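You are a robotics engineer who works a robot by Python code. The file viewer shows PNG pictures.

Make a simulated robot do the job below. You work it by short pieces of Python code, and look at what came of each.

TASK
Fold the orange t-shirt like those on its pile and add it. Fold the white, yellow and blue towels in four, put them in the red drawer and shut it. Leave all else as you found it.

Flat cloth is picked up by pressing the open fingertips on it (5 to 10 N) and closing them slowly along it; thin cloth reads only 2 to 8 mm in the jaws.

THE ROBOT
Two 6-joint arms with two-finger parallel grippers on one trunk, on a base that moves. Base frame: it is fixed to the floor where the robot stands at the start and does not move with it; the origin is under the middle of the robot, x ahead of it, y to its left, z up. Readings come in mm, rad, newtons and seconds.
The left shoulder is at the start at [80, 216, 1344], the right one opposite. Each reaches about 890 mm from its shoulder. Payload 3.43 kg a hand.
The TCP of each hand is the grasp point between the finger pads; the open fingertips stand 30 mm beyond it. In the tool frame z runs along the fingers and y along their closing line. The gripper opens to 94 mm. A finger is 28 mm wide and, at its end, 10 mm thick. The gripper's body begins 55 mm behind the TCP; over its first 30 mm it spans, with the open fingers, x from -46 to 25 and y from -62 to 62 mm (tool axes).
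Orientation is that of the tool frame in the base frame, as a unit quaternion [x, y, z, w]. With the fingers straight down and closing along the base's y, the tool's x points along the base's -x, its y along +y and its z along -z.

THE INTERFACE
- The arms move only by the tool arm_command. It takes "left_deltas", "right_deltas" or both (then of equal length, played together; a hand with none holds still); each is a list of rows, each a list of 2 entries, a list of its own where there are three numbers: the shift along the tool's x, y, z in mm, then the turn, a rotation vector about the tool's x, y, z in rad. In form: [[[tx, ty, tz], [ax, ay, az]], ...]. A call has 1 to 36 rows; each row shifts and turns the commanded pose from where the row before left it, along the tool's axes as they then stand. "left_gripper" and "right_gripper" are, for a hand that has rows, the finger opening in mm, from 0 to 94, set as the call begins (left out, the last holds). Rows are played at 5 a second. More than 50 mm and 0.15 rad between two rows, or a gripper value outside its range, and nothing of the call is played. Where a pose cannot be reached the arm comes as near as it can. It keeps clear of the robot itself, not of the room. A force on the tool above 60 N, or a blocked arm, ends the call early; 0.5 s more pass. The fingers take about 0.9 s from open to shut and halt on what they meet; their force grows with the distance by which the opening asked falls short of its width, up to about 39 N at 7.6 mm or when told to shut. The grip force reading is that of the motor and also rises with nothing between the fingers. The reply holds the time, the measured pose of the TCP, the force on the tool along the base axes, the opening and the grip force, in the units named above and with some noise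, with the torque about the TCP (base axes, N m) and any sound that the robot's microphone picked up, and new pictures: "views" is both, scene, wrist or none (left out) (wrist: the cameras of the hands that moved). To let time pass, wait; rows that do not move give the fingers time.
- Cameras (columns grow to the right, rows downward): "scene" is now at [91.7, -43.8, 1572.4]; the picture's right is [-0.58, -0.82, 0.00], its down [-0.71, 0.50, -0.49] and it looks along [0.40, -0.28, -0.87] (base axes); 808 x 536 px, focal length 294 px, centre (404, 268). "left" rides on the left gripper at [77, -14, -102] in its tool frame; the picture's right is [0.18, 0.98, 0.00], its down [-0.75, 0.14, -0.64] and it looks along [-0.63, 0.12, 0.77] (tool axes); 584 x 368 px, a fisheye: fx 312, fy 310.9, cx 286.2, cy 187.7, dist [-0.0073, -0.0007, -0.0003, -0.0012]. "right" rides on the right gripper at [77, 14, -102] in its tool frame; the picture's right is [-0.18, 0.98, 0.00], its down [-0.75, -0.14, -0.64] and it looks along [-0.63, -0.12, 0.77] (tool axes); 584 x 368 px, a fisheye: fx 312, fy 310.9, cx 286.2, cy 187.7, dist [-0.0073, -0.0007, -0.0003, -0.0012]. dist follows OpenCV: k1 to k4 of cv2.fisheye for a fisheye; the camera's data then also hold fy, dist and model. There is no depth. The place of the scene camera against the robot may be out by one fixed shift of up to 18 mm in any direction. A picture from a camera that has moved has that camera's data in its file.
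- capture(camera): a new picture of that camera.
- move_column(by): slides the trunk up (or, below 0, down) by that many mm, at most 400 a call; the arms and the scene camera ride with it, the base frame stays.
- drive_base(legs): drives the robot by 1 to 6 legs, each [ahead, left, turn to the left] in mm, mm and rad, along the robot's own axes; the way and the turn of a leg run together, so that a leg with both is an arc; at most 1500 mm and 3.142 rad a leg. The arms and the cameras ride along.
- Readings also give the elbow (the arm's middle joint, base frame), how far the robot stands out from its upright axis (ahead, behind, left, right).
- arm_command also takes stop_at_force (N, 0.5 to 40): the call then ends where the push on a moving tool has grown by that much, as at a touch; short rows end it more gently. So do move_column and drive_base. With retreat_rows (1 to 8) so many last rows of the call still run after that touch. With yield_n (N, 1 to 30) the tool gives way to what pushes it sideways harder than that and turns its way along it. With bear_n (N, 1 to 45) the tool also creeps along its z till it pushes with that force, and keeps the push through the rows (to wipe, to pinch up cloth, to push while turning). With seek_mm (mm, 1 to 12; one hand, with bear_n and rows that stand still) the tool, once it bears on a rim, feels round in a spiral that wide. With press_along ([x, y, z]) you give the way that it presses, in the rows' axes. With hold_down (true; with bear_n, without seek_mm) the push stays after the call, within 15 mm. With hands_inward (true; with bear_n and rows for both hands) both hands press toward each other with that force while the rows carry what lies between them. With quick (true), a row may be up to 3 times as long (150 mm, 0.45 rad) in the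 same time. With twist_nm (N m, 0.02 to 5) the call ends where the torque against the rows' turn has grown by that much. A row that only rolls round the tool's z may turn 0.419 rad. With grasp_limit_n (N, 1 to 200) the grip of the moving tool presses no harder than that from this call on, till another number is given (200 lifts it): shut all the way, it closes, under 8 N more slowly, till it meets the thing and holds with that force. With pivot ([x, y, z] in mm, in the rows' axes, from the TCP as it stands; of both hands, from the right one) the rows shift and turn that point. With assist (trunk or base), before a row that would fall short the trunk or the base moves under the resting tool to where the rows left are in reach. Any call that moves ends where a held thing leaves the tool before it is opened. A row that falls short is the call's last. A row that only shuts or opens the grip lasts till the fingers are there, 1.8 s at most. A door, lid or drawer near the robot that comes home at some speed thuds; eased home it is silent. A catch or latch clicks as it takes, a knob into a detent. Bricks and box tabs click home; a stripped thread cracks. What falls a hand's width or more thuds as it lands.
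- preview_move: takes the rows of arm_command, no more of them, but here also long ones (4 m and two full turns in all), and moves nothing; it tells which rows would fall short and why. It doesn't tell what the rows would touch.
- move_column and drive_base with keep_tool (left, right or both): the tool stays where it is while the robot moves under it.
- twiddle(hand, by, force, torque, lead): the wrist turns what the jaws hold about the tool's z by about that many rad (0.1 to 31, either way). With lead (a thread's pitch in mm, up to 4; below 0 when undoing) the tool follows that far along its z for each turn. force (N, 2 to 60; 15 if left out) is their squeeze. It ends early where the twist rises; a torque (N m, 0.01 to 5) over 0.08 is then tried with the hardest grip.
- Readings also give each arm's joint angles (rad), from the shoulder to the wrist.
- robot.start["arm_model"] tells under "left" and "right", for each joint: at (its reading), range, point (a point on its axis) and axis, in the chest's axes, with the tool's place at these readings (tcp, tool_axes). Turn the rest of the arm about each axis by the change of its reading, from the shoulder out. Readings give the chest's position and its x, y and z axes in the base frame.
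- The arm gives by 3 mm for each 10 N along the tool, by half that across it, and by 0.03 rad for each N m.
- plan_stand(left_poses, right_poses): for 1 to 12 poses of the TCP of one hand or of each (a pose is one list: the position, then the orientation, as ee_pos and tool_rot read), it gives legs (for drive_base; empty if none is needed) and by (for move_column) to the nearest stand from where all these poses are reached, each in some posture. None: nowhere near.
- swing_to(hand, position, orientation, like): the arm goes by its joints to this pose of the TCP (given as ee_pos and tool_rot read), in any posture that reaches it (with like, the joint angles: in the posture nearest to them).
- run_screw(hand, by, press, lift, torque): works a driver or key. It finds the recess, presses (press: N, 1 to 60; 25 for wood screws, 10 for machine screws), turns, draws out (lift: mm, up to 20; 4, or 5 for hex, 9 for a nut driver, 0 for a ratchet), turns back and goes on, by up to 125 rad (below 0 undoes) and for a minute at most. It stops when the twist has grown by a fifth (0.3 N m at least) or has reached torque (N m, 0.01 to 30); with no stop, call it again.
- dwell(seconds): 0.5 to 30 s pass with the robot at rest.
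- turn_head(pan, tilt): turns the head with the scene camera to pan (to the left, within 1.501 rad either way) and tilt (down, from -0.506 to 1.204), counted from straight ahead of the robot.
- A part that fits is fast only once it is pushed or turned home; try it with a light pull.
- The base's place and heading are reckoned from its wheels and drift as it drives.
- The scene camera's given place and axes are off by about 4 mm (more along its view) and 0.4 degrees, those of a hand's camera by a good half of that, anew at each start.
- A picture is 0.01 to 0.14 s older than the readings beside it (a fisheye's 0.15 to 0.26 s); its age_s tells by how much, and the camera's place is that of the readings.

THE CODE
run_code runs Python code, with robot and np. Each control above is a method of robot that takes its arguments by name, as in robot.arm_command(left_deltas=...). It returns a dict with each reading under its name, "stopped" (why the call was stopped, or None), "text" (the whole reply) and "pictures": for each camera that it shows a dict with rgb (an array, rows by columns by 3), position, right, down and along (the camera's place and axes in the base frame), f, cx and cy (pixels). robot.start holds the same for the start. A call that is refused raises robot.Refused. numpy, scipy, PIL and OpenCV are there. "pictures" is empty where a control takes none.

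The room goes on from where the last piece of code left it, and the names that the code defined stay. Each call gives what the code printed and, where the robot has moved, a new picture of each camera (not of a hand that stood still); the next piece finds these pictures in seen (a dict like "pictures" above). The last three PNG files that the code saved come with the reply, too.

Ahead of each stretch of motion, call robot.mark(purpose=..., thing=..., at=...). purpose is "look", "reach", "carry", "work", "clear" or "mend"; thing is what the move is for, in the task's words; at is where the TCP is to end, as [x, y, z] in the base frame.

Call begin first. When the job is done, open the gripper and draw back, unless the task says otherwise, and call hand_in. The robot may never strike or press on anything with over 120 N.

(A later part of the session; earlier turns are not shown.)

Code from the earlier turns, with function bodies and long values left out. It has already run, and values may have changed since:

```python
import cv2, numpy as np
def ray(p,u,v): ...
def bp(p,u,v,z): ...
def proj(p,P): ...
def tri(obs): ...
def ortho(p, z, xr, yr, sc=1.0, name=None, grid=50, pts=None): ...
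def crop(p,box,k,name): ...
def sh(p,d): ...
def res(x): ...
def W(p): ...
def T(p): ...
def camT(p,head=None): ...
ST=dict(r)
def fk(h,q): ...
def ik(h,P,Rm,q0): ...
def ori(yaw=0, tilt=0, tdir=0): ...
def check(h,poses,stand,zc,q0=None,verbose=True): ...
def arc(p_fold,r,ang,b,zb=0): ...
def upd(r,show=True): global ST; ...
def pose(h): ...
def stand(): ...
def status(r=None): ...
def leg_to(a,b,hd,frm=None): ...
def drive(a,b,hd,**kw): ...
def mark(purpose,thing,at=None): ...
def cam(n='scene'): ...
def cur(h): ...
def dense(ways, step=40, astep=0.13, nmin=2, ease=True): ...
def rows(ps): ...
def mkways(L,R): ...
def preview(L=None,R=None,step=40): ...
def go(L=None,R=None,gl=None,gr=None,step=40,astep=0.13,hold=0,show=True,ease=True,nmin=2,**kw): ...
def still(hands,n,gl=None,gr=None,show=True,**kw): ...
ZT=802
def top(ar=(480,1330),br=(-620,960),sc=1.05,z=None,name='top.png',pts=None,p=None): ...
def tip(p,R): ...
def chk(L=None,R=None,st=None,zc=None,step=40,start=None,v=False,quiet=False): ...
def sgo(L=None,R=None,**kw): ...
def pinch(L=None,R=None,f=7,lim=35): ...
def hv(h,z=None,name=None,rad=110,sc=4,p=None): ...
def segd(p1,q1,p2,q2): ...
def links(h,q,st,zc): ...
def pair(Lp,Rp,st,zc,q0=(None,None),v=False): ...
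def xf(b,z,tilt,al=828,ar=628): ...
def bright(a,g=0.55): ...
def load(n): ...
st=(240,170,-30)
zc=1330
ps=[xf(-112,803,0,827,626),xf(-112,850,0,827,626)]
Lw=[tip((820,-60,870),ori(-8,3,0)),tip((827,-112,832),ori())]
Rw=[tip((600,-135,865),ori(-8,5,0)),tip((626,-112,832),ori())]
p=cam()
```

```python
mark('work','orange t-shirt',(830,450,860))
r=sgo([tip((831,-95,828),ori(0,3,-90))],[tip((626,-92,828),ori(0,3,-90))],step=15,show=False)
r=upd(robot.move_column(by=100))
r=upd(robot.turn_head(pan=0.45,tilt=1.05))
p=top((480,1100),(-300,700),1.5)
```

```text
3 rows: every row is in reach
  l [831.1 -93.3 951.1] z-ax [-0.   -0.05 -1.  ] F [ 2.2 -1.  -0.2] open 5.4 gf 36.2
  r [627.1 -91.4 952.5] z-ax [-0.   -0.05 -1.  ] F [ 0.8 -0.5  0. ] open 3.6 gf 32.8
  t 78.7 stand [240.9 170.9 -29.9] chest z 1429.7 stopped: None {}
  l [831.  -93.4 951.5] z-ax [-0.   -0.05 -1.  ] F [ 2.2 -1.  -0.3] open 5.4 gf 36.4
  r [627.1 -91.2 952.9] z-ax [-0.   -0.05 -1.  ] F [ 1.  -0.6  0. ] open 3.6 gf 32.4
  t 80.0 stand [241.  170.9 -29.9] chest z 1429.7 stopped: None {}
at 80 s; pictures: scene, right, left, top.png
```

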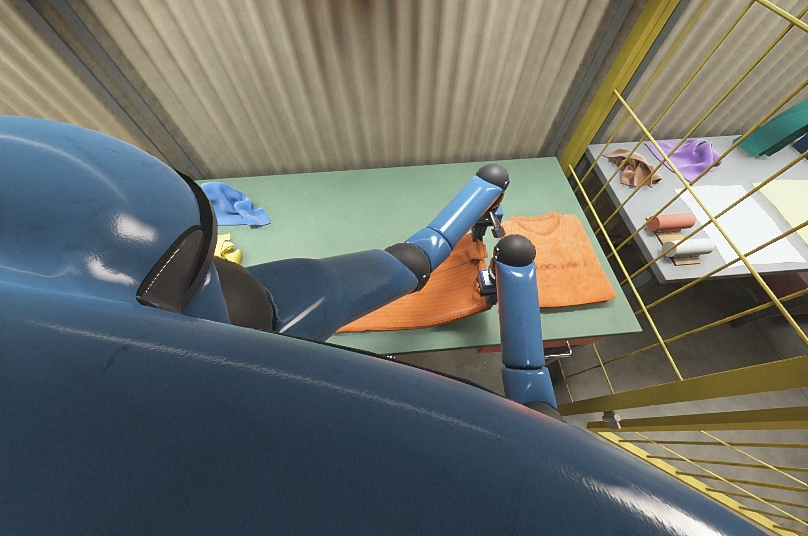

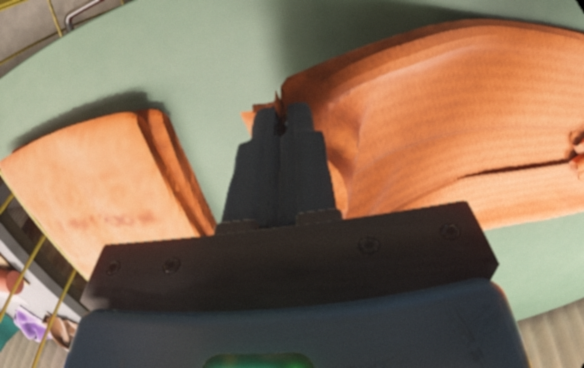

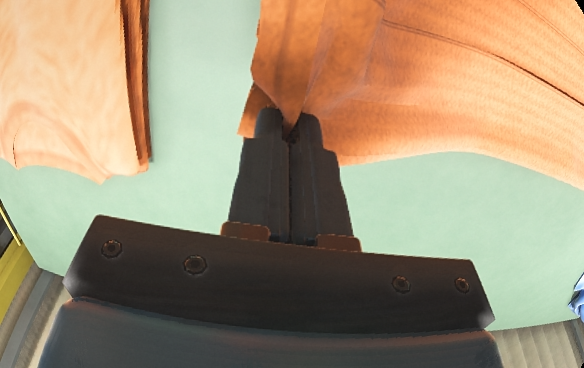

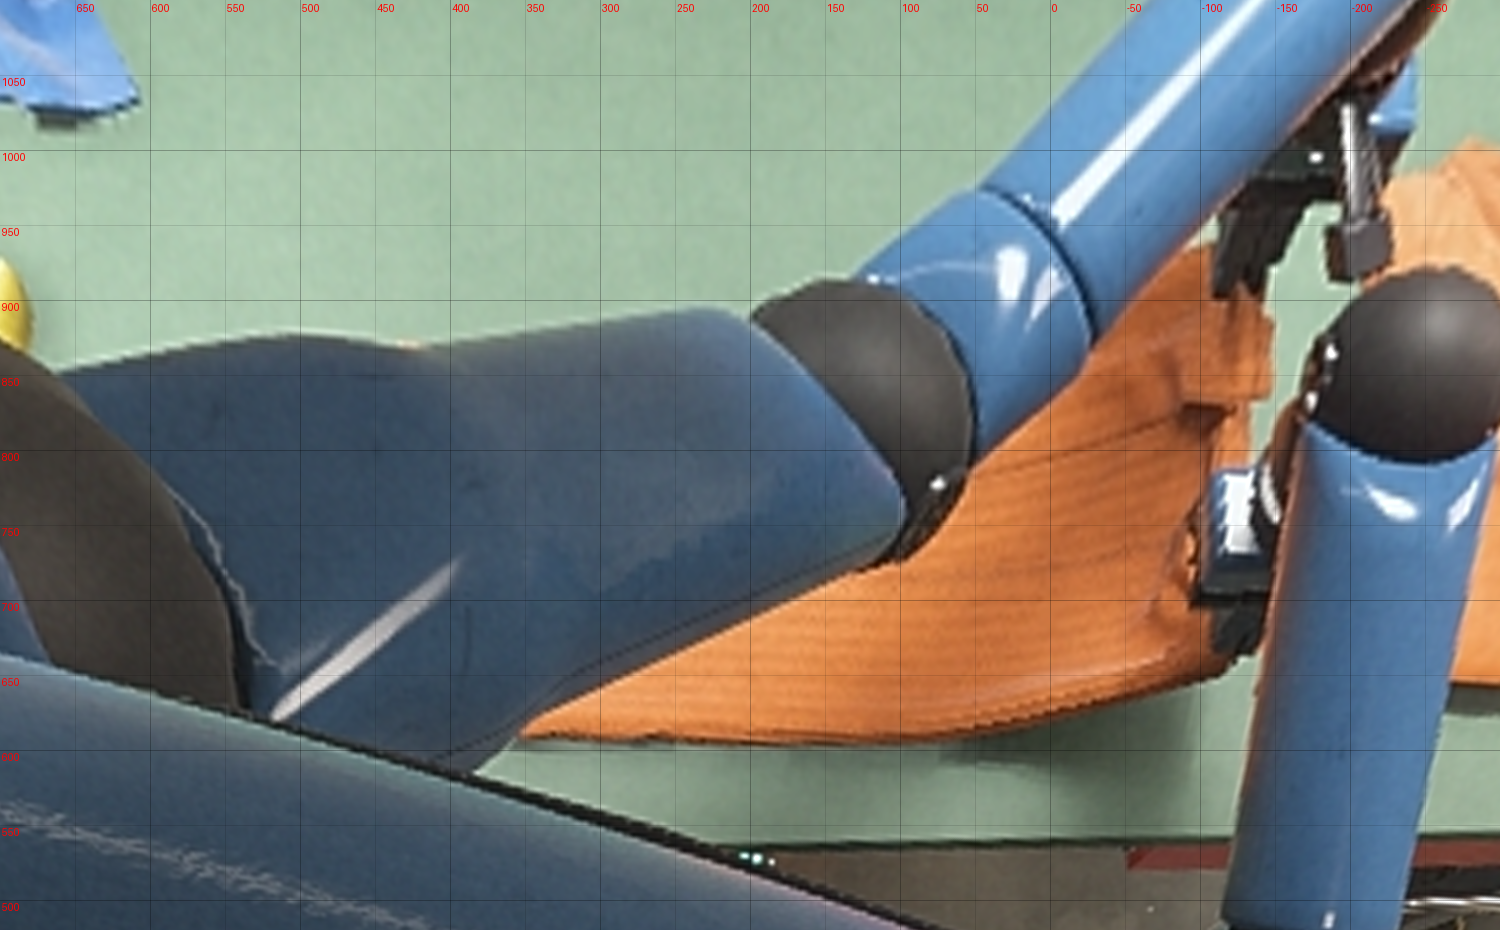

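```python
c=stand()
r=drive(c[0],c[1]+420,c[2])
p=top((480,1100),(-300,700),1.5)
hv('left',ZT+7,rad=300,sc=1.6);hv('right',ZT+7,rad=300,sc=1.6)
```

```text
l [835.4 323.5 951.2] z-ax [-0.   -0.05 -1.  ] F [ 2.1 -2.6 -2.3] open 5.4 gf 35.5
  r [631.2 325.5 952.3] z-ax [-0.   -0.05 -1.  ] F [0.5 0.6 0.3] open 3.6 gf 32.0
  t 83.4 stand [245.2 591.7 -29.7] chest z 1429.7 stopped: None {}
at 84 s; pictures: scene, right, left, top.png, left.png, right.png
```

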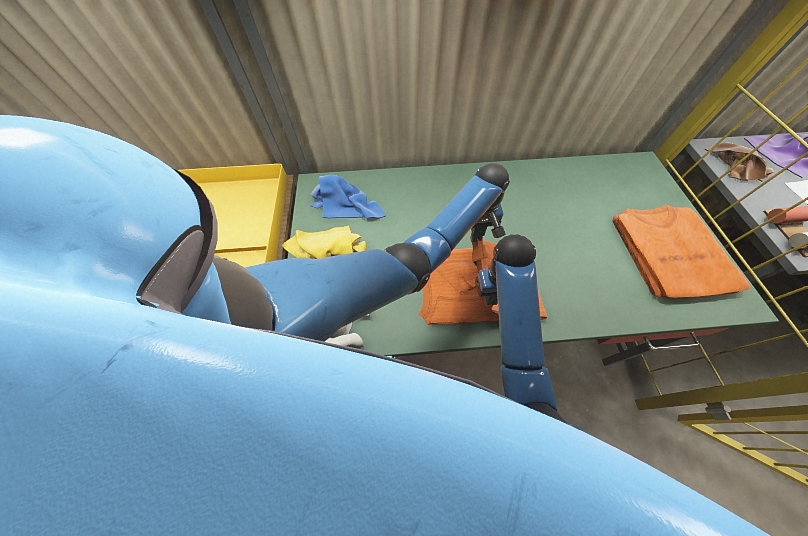

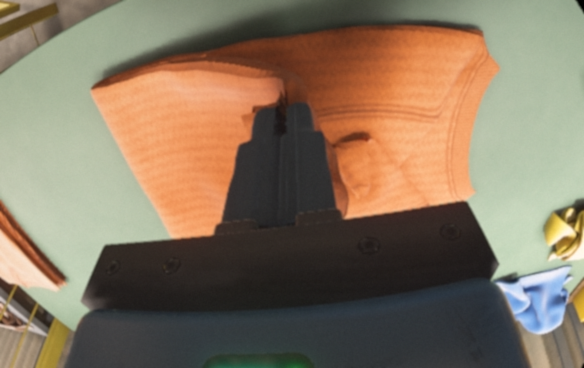

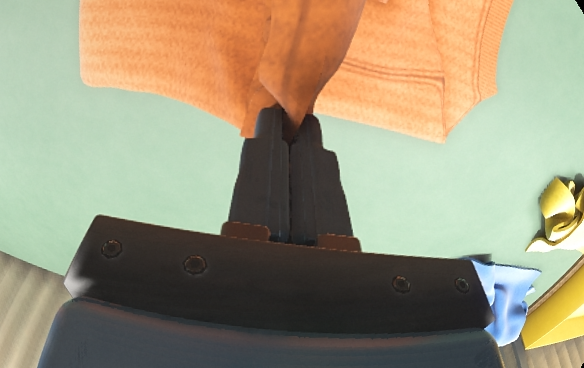

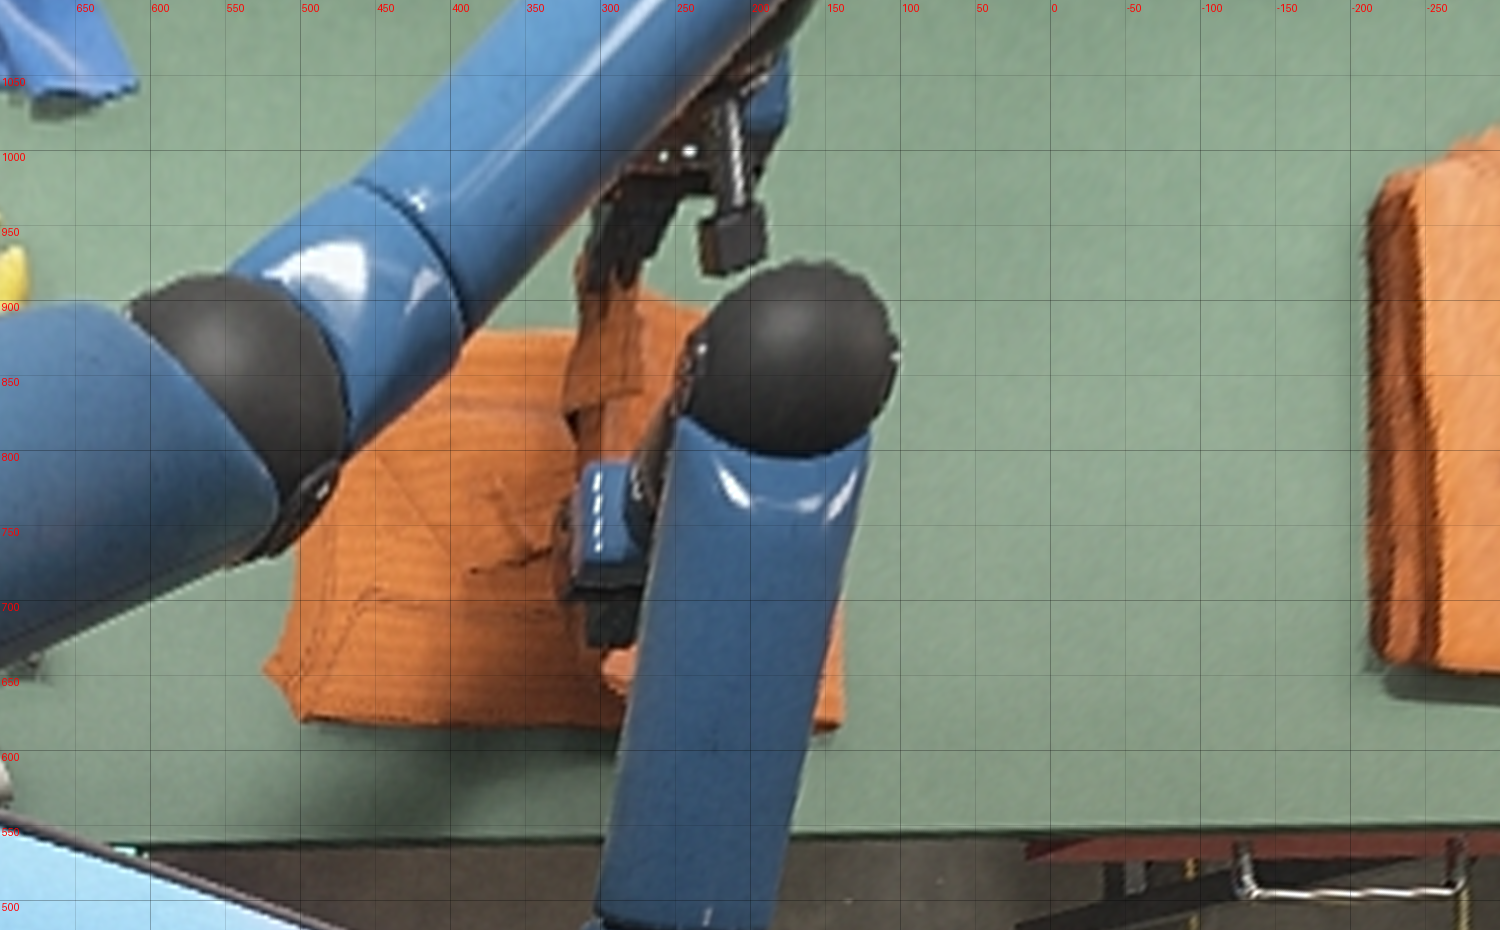

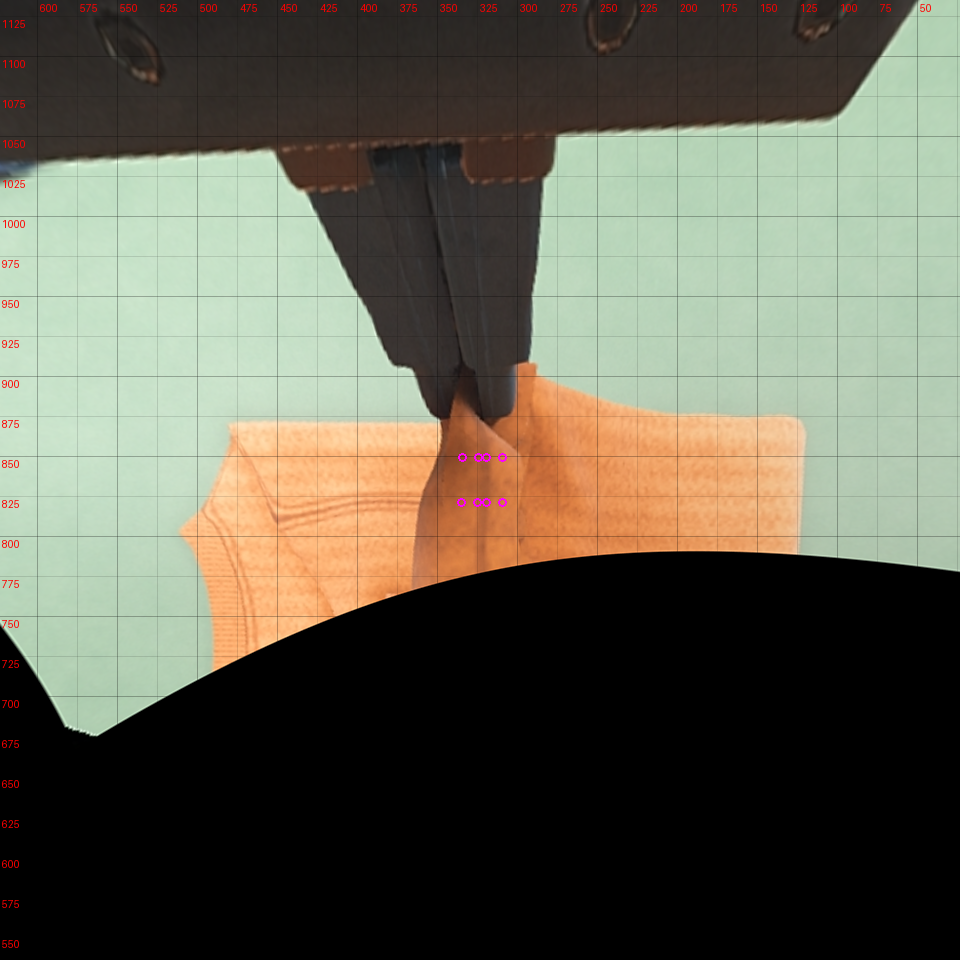

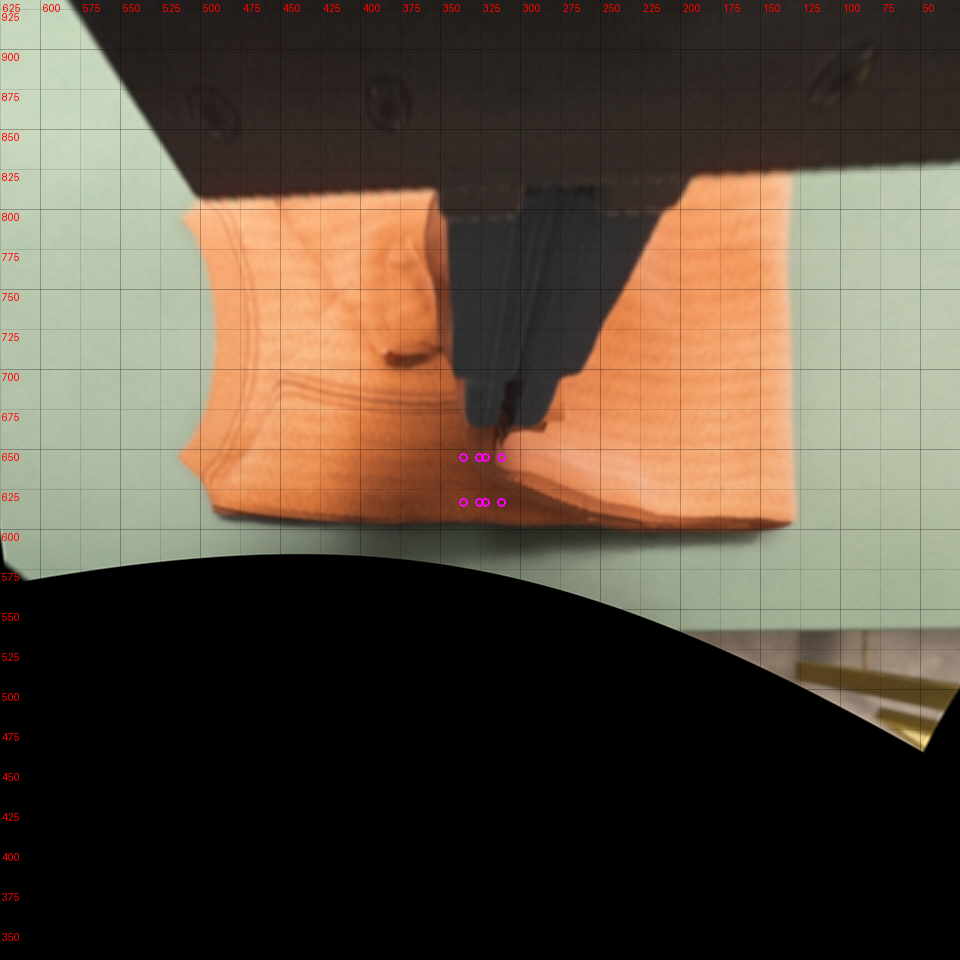

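```python
c=stand()
r=drive(c[0],c[1]+92,c[2])
Lw=[tip((838,416,880),ori(0,20,-90)),tip((840,420,842),ori(0,38,-90))]
Rw=[tip((630,416,880),ori(0,20,-90)),tip((629,420,842),ori(0,38,-90))]
o=pair(Lw,Rw,stand(),ST['chest position'][2],v=True)
r=sgo(Lw,Rw,step=20)
hv('left',ZT+10,rad=330,sc=1.5);hv('right',ZT+10,rad=330,sc=1.5)
p=top((480,1100),(-100,700),1.5)
```

```text
l [836.  419.5 952.3] z-ax [-0.   -0.05 -1.  ] F [-0.8 -0.7 -1.3] open 5.4 gf 35.8
  r [631.6 421.3 953.4] z-ax [-0.   -0.05 -1.  ] F [ 0.2 -0.1 -0.7] open 3.6 gf 32.3
  t 85.4 stand [245.8 684.1 -29.8] chest z 1429.7 stopped: None {}
 err 0 0 clear 37 [-0.16  0.53  1.04  0.28 -1.36  0.65] [-0.61  0.19  1.56 -0.35 -1.77  0.02] elb [ 591.  696. 1137.] [ 312.  467. 1081.]
 err 0 0 clear 29 [-0.05  0.44  0.95  0.62 -1.09  0.36] [-0.77  0.23  1.27 -0.64 -1.67  0.24] elb [ 582.  730. 1119.] [ 325.  487. 1086.]
6 rows: every row is in reach
  l [839.8 436.1 865.1] z-ax [-0.   -0.61 -0.79] F [-1.5 -2.1  0.7] open 5.0 gf 34.2
  r [629.3 436.6 865.4] z-ax [-0.   -0.62 -0.79] F [-1.3  1.5 -0.6] open 3.4 gf 31.9
  t 87.3 stand [245.8 683.7 -29.8] chest z 1429.7 stopped: None {}
  rows 6 err {'l': array([-0.2, -2.3, -0.5]), 'r': array([ 0.3, -1.9, -0.2])}
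   ["left joints allow a turn about the tool's z of: [3.316, -2.618]", "right joints allow a turn about the tool's z of: [2.618, -3.142]"]
at 87 s; pictures: scene, right, left, left.png, right.png, top.png
```

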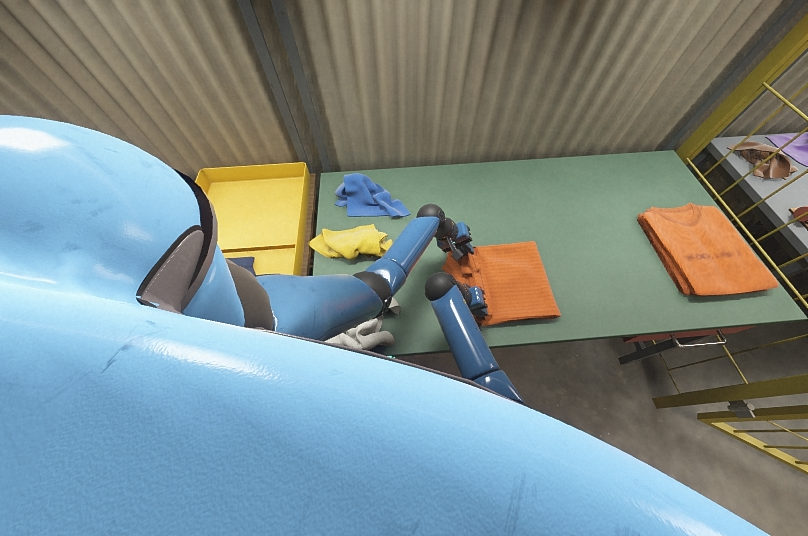

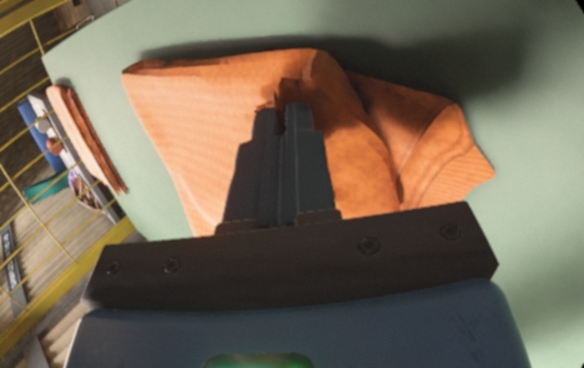

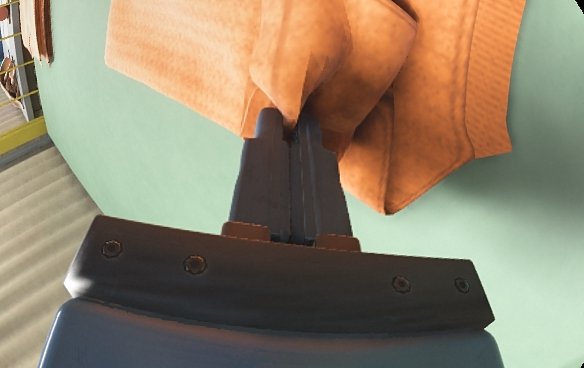

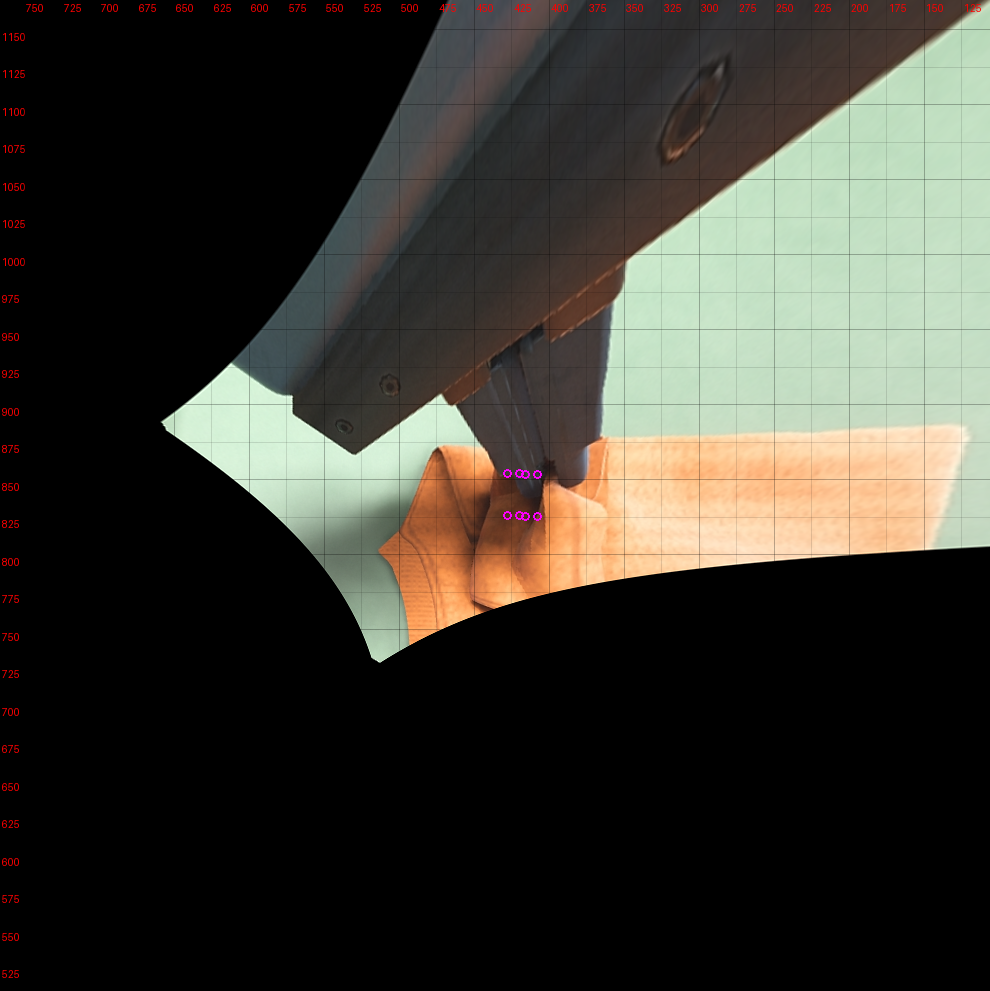

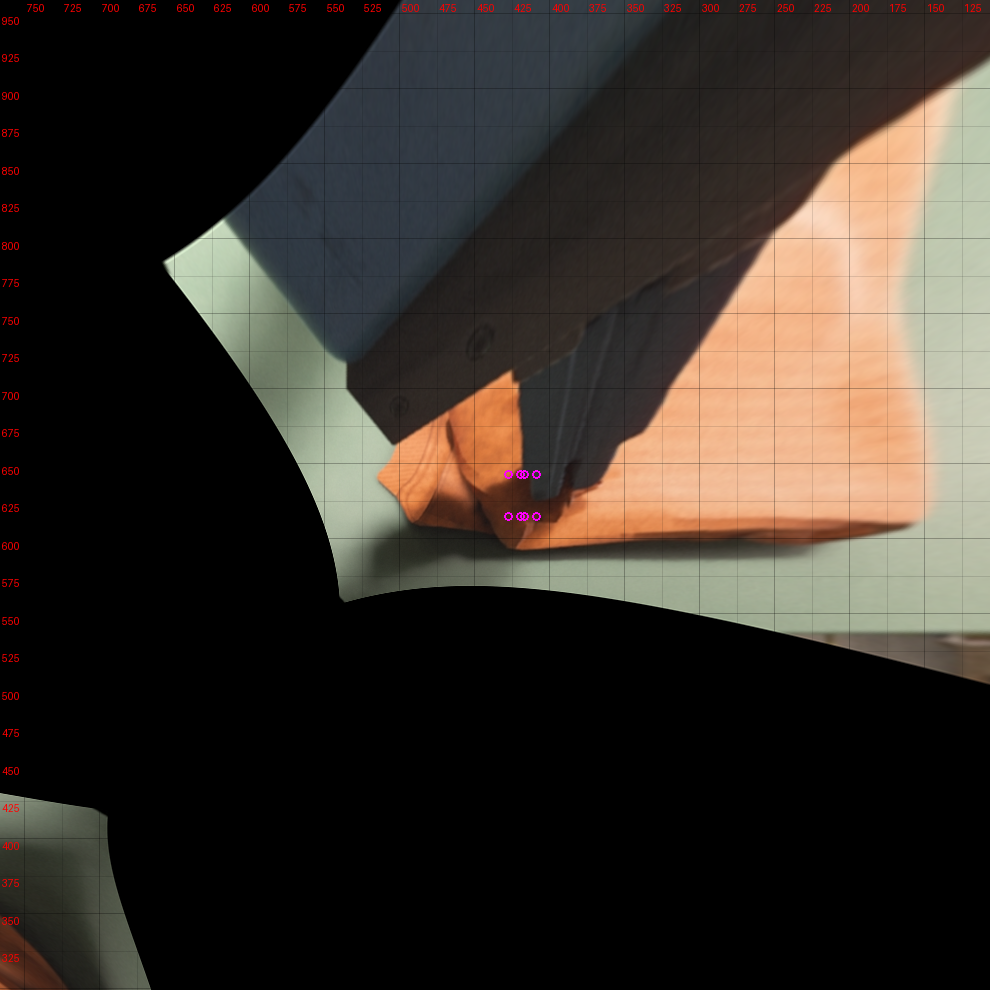

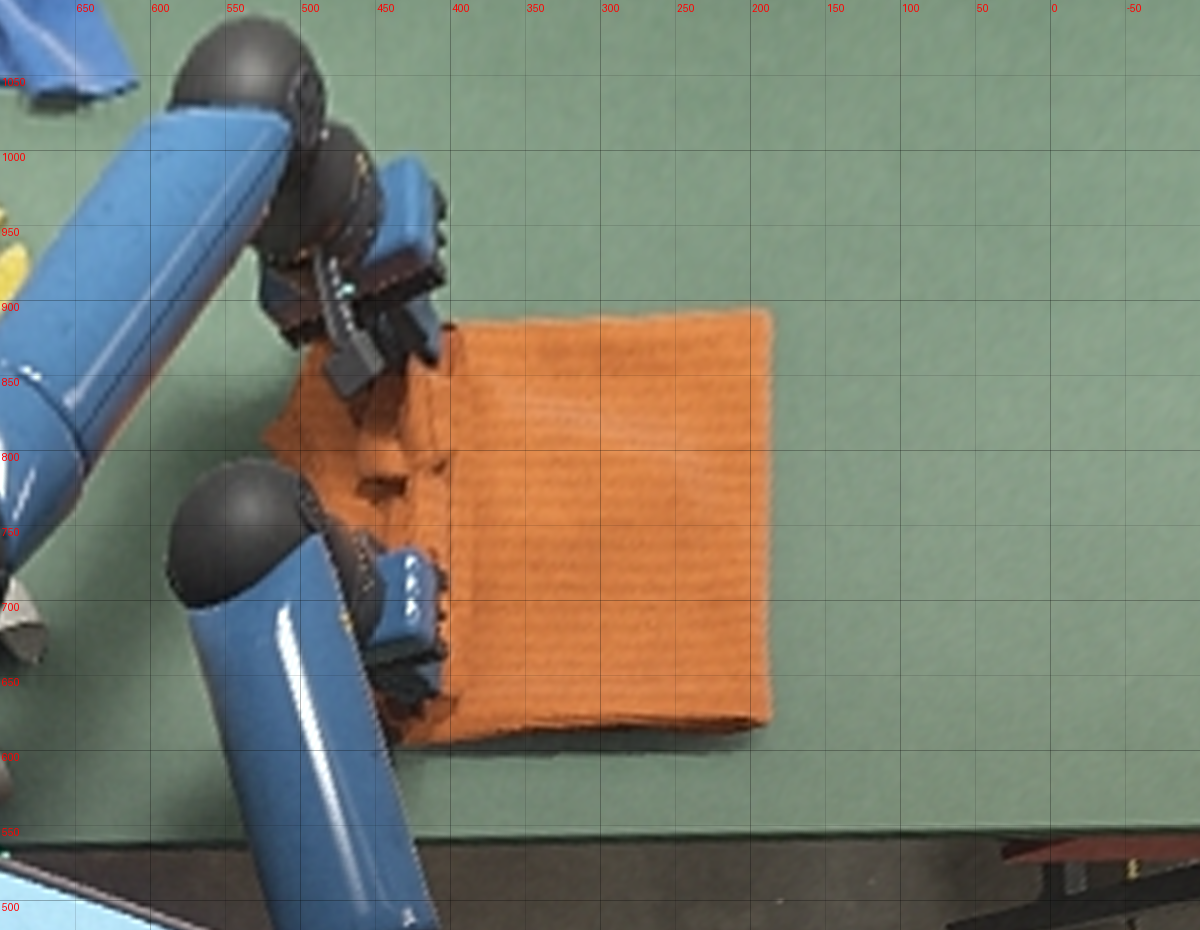

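```python
mark('clear','orange t-shirt',(840,490,900))
Lw=[tip((840,450,834),ori(0,30,-90)),tip((840,490,830),ori(0,18,-90)),tip((840,500,875),ori(0,8,-90))]
Rw=[tip((629,450,834),ori(0,30,-90)),tip((629,490,830),ori(0,18,-90)),tip((629,500,875),ori(0,8,-90))]
o=pair(Lw,Rw,stand(),ST['chest position'][2],v=True)
pr=preview(Lw,Rw,step=20)
if 'every row' in pr['text']:
    r=still(['left','right'],1,gl=14,gr=12,show=False)
    r=sgo(Lw,Rw,step=20)
    p=top((480,1100),(-100,700),1.5)
```

```text
err 0 0 clear 25 [-0.04  0.43  1.01  0.47 -1.18  0.44] [-0.78  0.23  1.3  -0.51 -1.67  0.24] elb [ 578.  733. 1115.] [ 323.  487. 1086.]
 err 0 0 clear 23 [-0.05  0.42  1.07  0.27 -1.33  0.53] [-0.77  0.22  1.37 -0.31 -1.66  0.23] elb [ 576.  732. 1115.] [ 320.  485. 1085.]
 err 0 0 clear 27 [-0.1   0.46  1.18  0.11 -1.56  0.62] [-0.7   0.2   1.56 -0.14 -1.79  0.15] elb [ 580.  718. 1122.] [ 315.  476. 1082.]
7 rows: every row is in reach
7 rows: every row is in reach
  l [839.6 505.  904.8] z-ax [ 0.   -0.14 -0.99] F [ 0.4 -1.1  0.3] open 14.0 gf 0.0
  r [628.8 504.4 905.4] z-ax [ 0.   -0.13 -0.99] F [-1.9  1.3  0.2] open 12.4 gf 0.0
  t 94.8 stand [245.8 683.7 -29.8] chest z 1429.7 stopped: None {}
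  rows 7 err {'l': array([-0.4,  0.8,  0.1]), 'r': array([-0.2,  0.3,  0.7])}
   ["left joints allow a turn about the tool's z of: [3.491, -2.269]", "right joints allow a turn about the tool's z of: [2.793, -3.142]"]
at 95 s; pictures: scene, right, left, top.png
```

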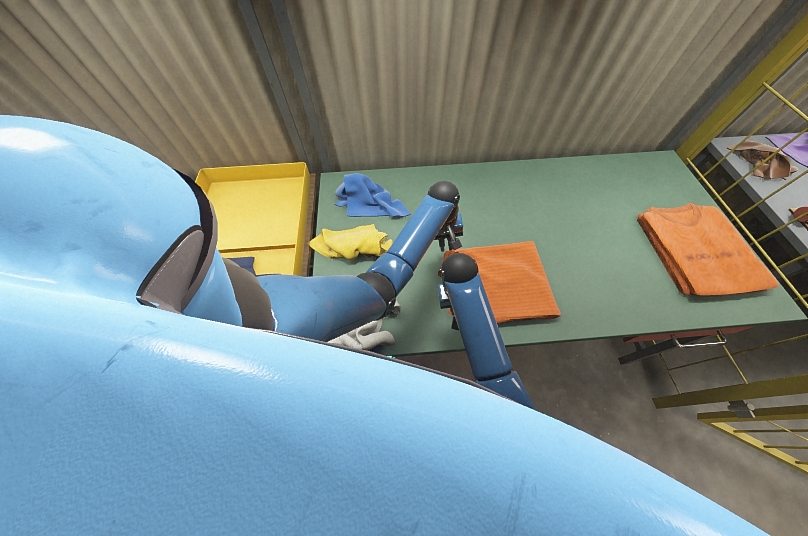

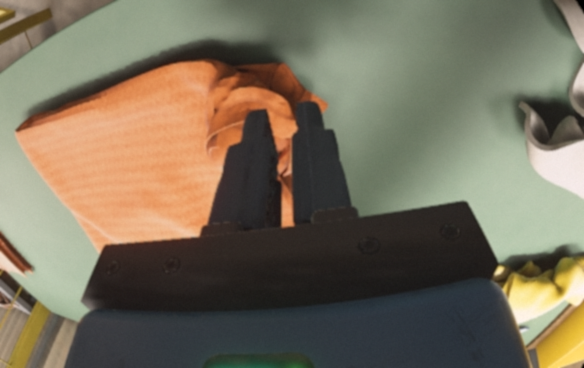

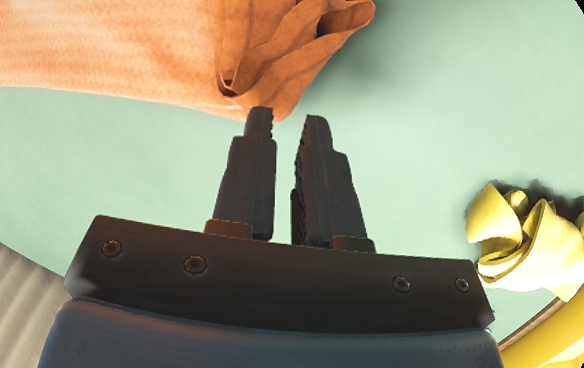

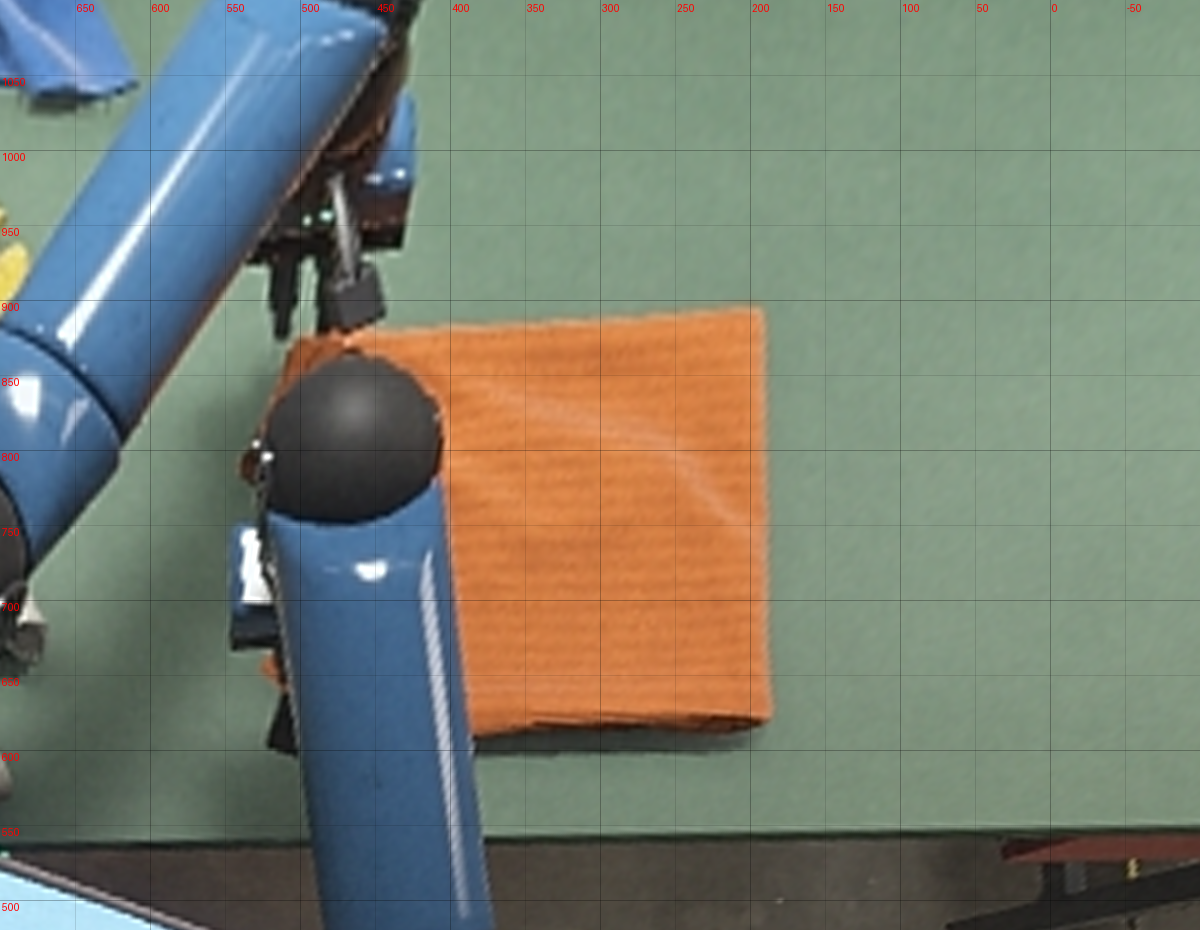

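```python
def duo(c,z,rot,tilt,half=100):
    # pair centre c, rot=0: left hand far (+a); tilt>0: fingers lean toward the (rotated) -b side
    u=np.array([np.cos(np.radians(rot)),np.sin(np.radians(rot)),0]); C=np.array([c[0],c[1],z]); R=ori(rot,tilt,rot-90)
    return tip(C+half*u,R),tip(C-half*u,R)
def pv(ps,st,zc): return pair([p_[0] for p_ in ps],[p_[1] for p_ in ps],st,zc,v=True)
st=(245,330,-30)
print('grasp');o=pv([duo((738,185),850,0,-20),duo((738,185),812,0,-25),duo((738,170),870,0,-10)],st,1370)
print('lift');o=pv([duo((738,170),1005,0,-10),duo((745,100),1080,8,12),duo((790,40),1160,30,32),duo((800,10),1215,60,42)],st,1505)
print('lay');o=pv([duo((890,-372),1215,90,42),duo((1000,-372),1190,90,42),duo((900,-372),1150,90,40),duo((740,-372),1030,90,42),duo((650,-372),920,90,50),duo((615,-372),865,90,55)],(250,-215,0),1505)
```

```text
grasp
 err 0 0 clear 36 [-0.21  0.62  0.99 -0.27 -1.84  0.69] [-0.53  0.22  1.61  0.36 -1.81  0.09] elb [ 600.  317. 1096.] [ 322.  104. 1025.]
 err 0 0 clear 48 [-0.23  0.72  0.66 -0.32 -1.68  0.77] [-0.48  0.21  1.48  0.44 -1.7   0.01] elb [ 616.  294. 1122.] [ 319.   99. 1024.]
 err 0 0 clear 30 [-0.17  0.56  1.19 -0.14 -1.86  0.66] [-0.58  0.24  1.68  0.18 -1.91  0.12] elb [ 593.  334. 1082.] [ 328.  111. 1027.]
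lift
 err 0 0 clear 30 [-0.17  0.56  1.19 -0.14 -1.86  0.66] [-0.58  0.24  1.68  0.18 -1.91  0.12] elb [ 593.  334. 1217.] [ 328.  111. 1162.]
 err 0 20 clear 55 [-0.12  0.53  1.46  0.15 -1.84  0.84] [-0.6   0.27  1.85 -0.25 -2.01 -0.19] elb [ 595.  346. 1212.] [ 337.  113. 1165.]
 err 0 0 clear 51 [-0.09  0.49  1.71  0.22 -1.68  1.23] [-0.51  0.38  1.89 -0.51 -1.92 -0.8 ] elb [ 587.  359. 1203.] [ 375.  101. 1182.]
 err 0 0 clear 51 [-0.28  0.4   1.98 -0.19 -1.67  1.76] [-0.28  0.4   1.98 -0.19 -1.67 -1.38] elb [ 543.  352. 1185.] [ 375.   61. 1185.]
lay
 err 0 0 clear 51 [-0.6   0.54  1.72 -0.39 -1.62  2.02] [ 0.1   0.36  2.04  0.07 -1.67 -1.64] elb [ 511. -122. 1214.] [ 493. -447. 1180.]
 err 0 0 clear 51 [-0.49  0.76  1.24 -0.33 -1.34  2.03] [ 0.08  0.58  1.57  0.05 -1.42 -1.64] elb [ 574. -129. 1268.] [ 558. -449. 1222.]
 err 0 0 clear 51 [-0.58  0.5   1.59 -0.36 -1.48  2.07] [ 0.1   0.3   1.9   0.06 -1.51 -1.65] elb [ 502. -112. 1205.] [ 473. -445. 1171.]
 err 0 0 clear 51 [-0.82  0.06  1.81 -0.53 -1.36  2.37] [ 0.16 -0.26  2.13  0.12 -1.15 -1.74] elb [ 369.  -42. 1145.] [ 273. -421. 1146.]
 err 0 0 clear 51 [-1.1  -0.12  1.58 -0.85 -1.14  2.91] [ 0.29 -0.54  1.9   0.43 -0.54 -2.14] elb [ 327.    5. 1141.] [ 180. -386. 1176.]
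 err 28 0 clear 57 [-1.17 -0.13  1.44 -0.9  -1.08  3.  ] [ 0.42 -0.57  1.66  1.12 -0.38 -2.91] elb [ 326.    9. 1141.] [ 181. -364. 1179.]
at 95 s; pictures: none, as the robot has not moved
```

```python
mark('reach','orange t-shirt',(838,175,840))
r=drive(245,335,-30)
l,r_=duo((738,165),872,0,-20)
r=sgo([l],[r_],gl=46,gr=46,step=30,show=False)
r=upd(robot.move_column(by=-40))
hv('left',ZT+10,rad=160,sc=2.7);hv('right',ZT+10,rad=160,sc=2.7)
p=top((480,1100),(-100,700),1.5)
```

```text
l [837.4 153.1 904.4] z-ax [ 0.   -0.14 -0.99] F [ 0.6 -0.9 -0.8] open 14.0 gf 0.0
  r [626.3 152.8 904.4] z-ax [ 0.   -0.13 -0.99] F [0.6 1.4 0. ] open 12.4 gf 0.0
  t 97.5 stand [243.6 331.6 -30. ] chest z 1429.7 stopped: None {}
5 rows: every row is in reach
  l [837.6 156.4 860.9] z-ax [-0.    0.34 -0.94] F [ 2.2  1.5 -1.6] open 46.0 gf 0.0
  r [638.3 156.2 861.4] z-ax [ 0.    0.34 -0.94] F [-2.  -1.5 -1.2] open 46.4 gf 0.0
  t 100.2 stand [243.6 331.8 -30. ] chest z 1390.0 stopped: None {}
at 100 s; pictures: scene, right, left, left.png, right.png, top.png
```

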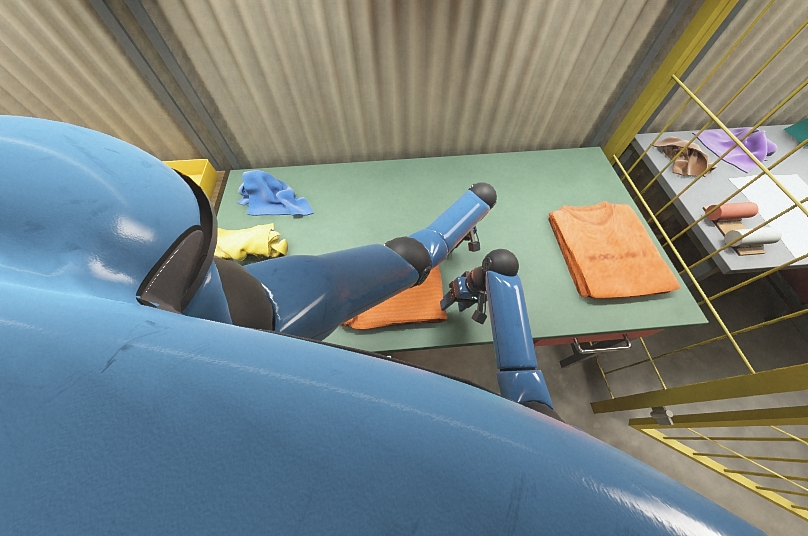

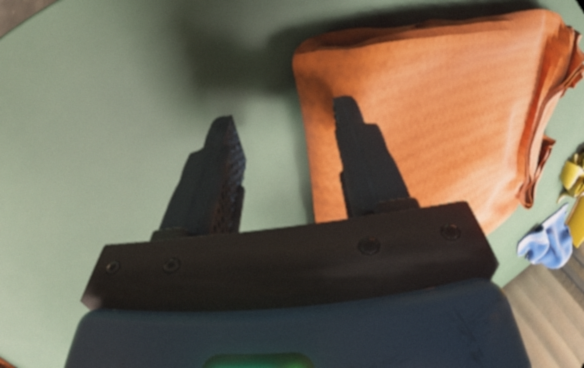

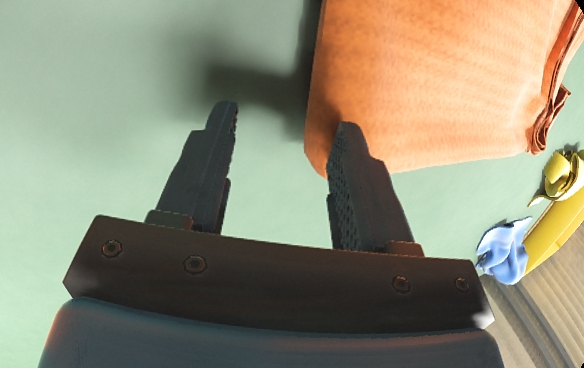

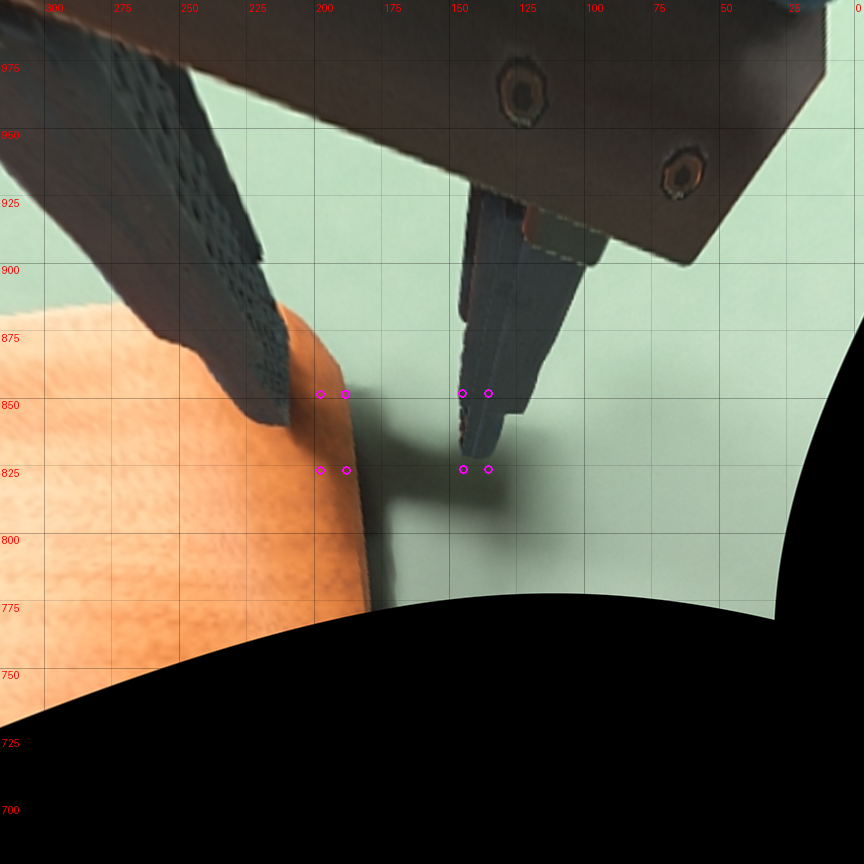

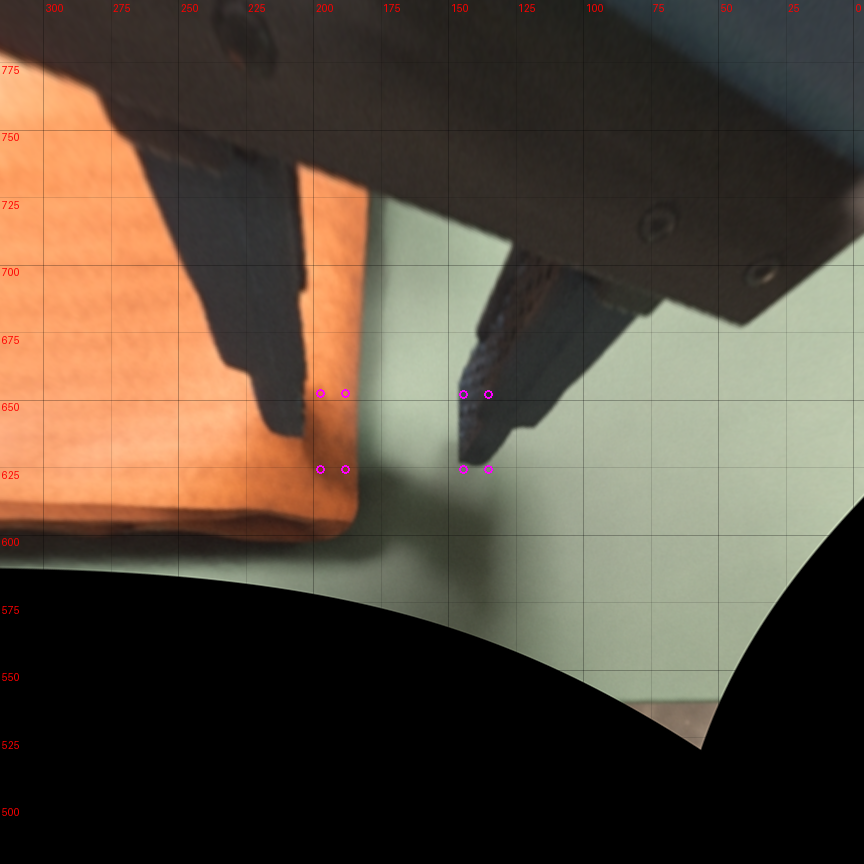

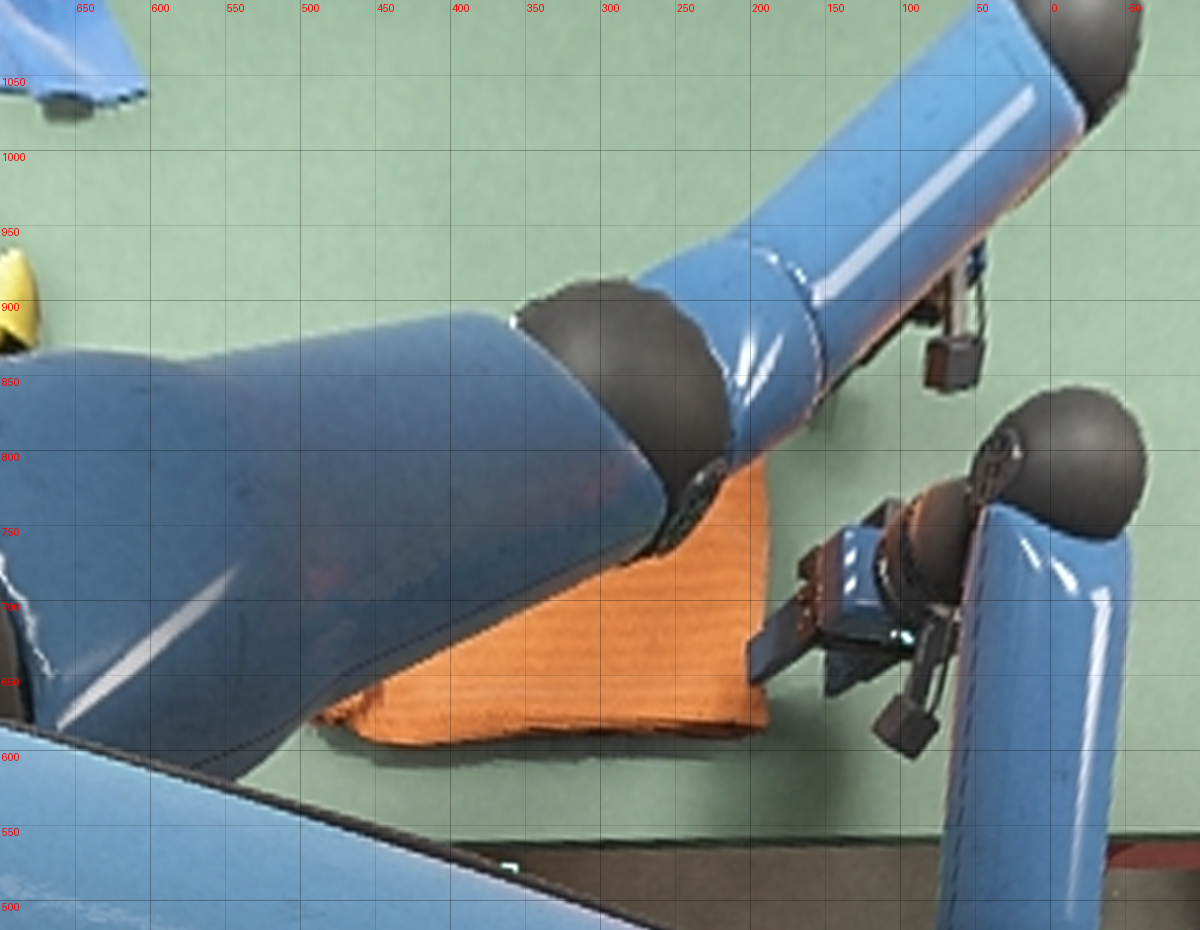

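```python
Rg=ori(0,14,90)
r=go([tip((838,200,826),Rg)],[tip((636,197,826),Rg)],show=False,step=20,gl=50,gr=50)
r=pinch([tip((838,208,814),Rg)],[tip((636,205,814),Rg)],f=7,lim=200)
```

```text
l [836.9 202.7 837.6] z-ax [ 0.01  0.24 -0.97] F [-0.1  0.7  7.4] open 9.0 gf 37.7
  r [636.  200.8 836.8] z-ax [-0.    0.24 -0.97] F [-2.5  0.5  7.5] open 7.6 gf 36.6
  t 106.1 stand [243.6 331.8 -30. ] chest z 1390.0 stopped: None {}
   ["left joints allow a turn about the tool's z of: [3.665, -2.269]", "right joints allow a turn about the tool's z of: [2.793, -2.967]"]
  pressed at {'left': 837.9, 'right': 837.6}
at 106 s; pictures: scene, right, left
```

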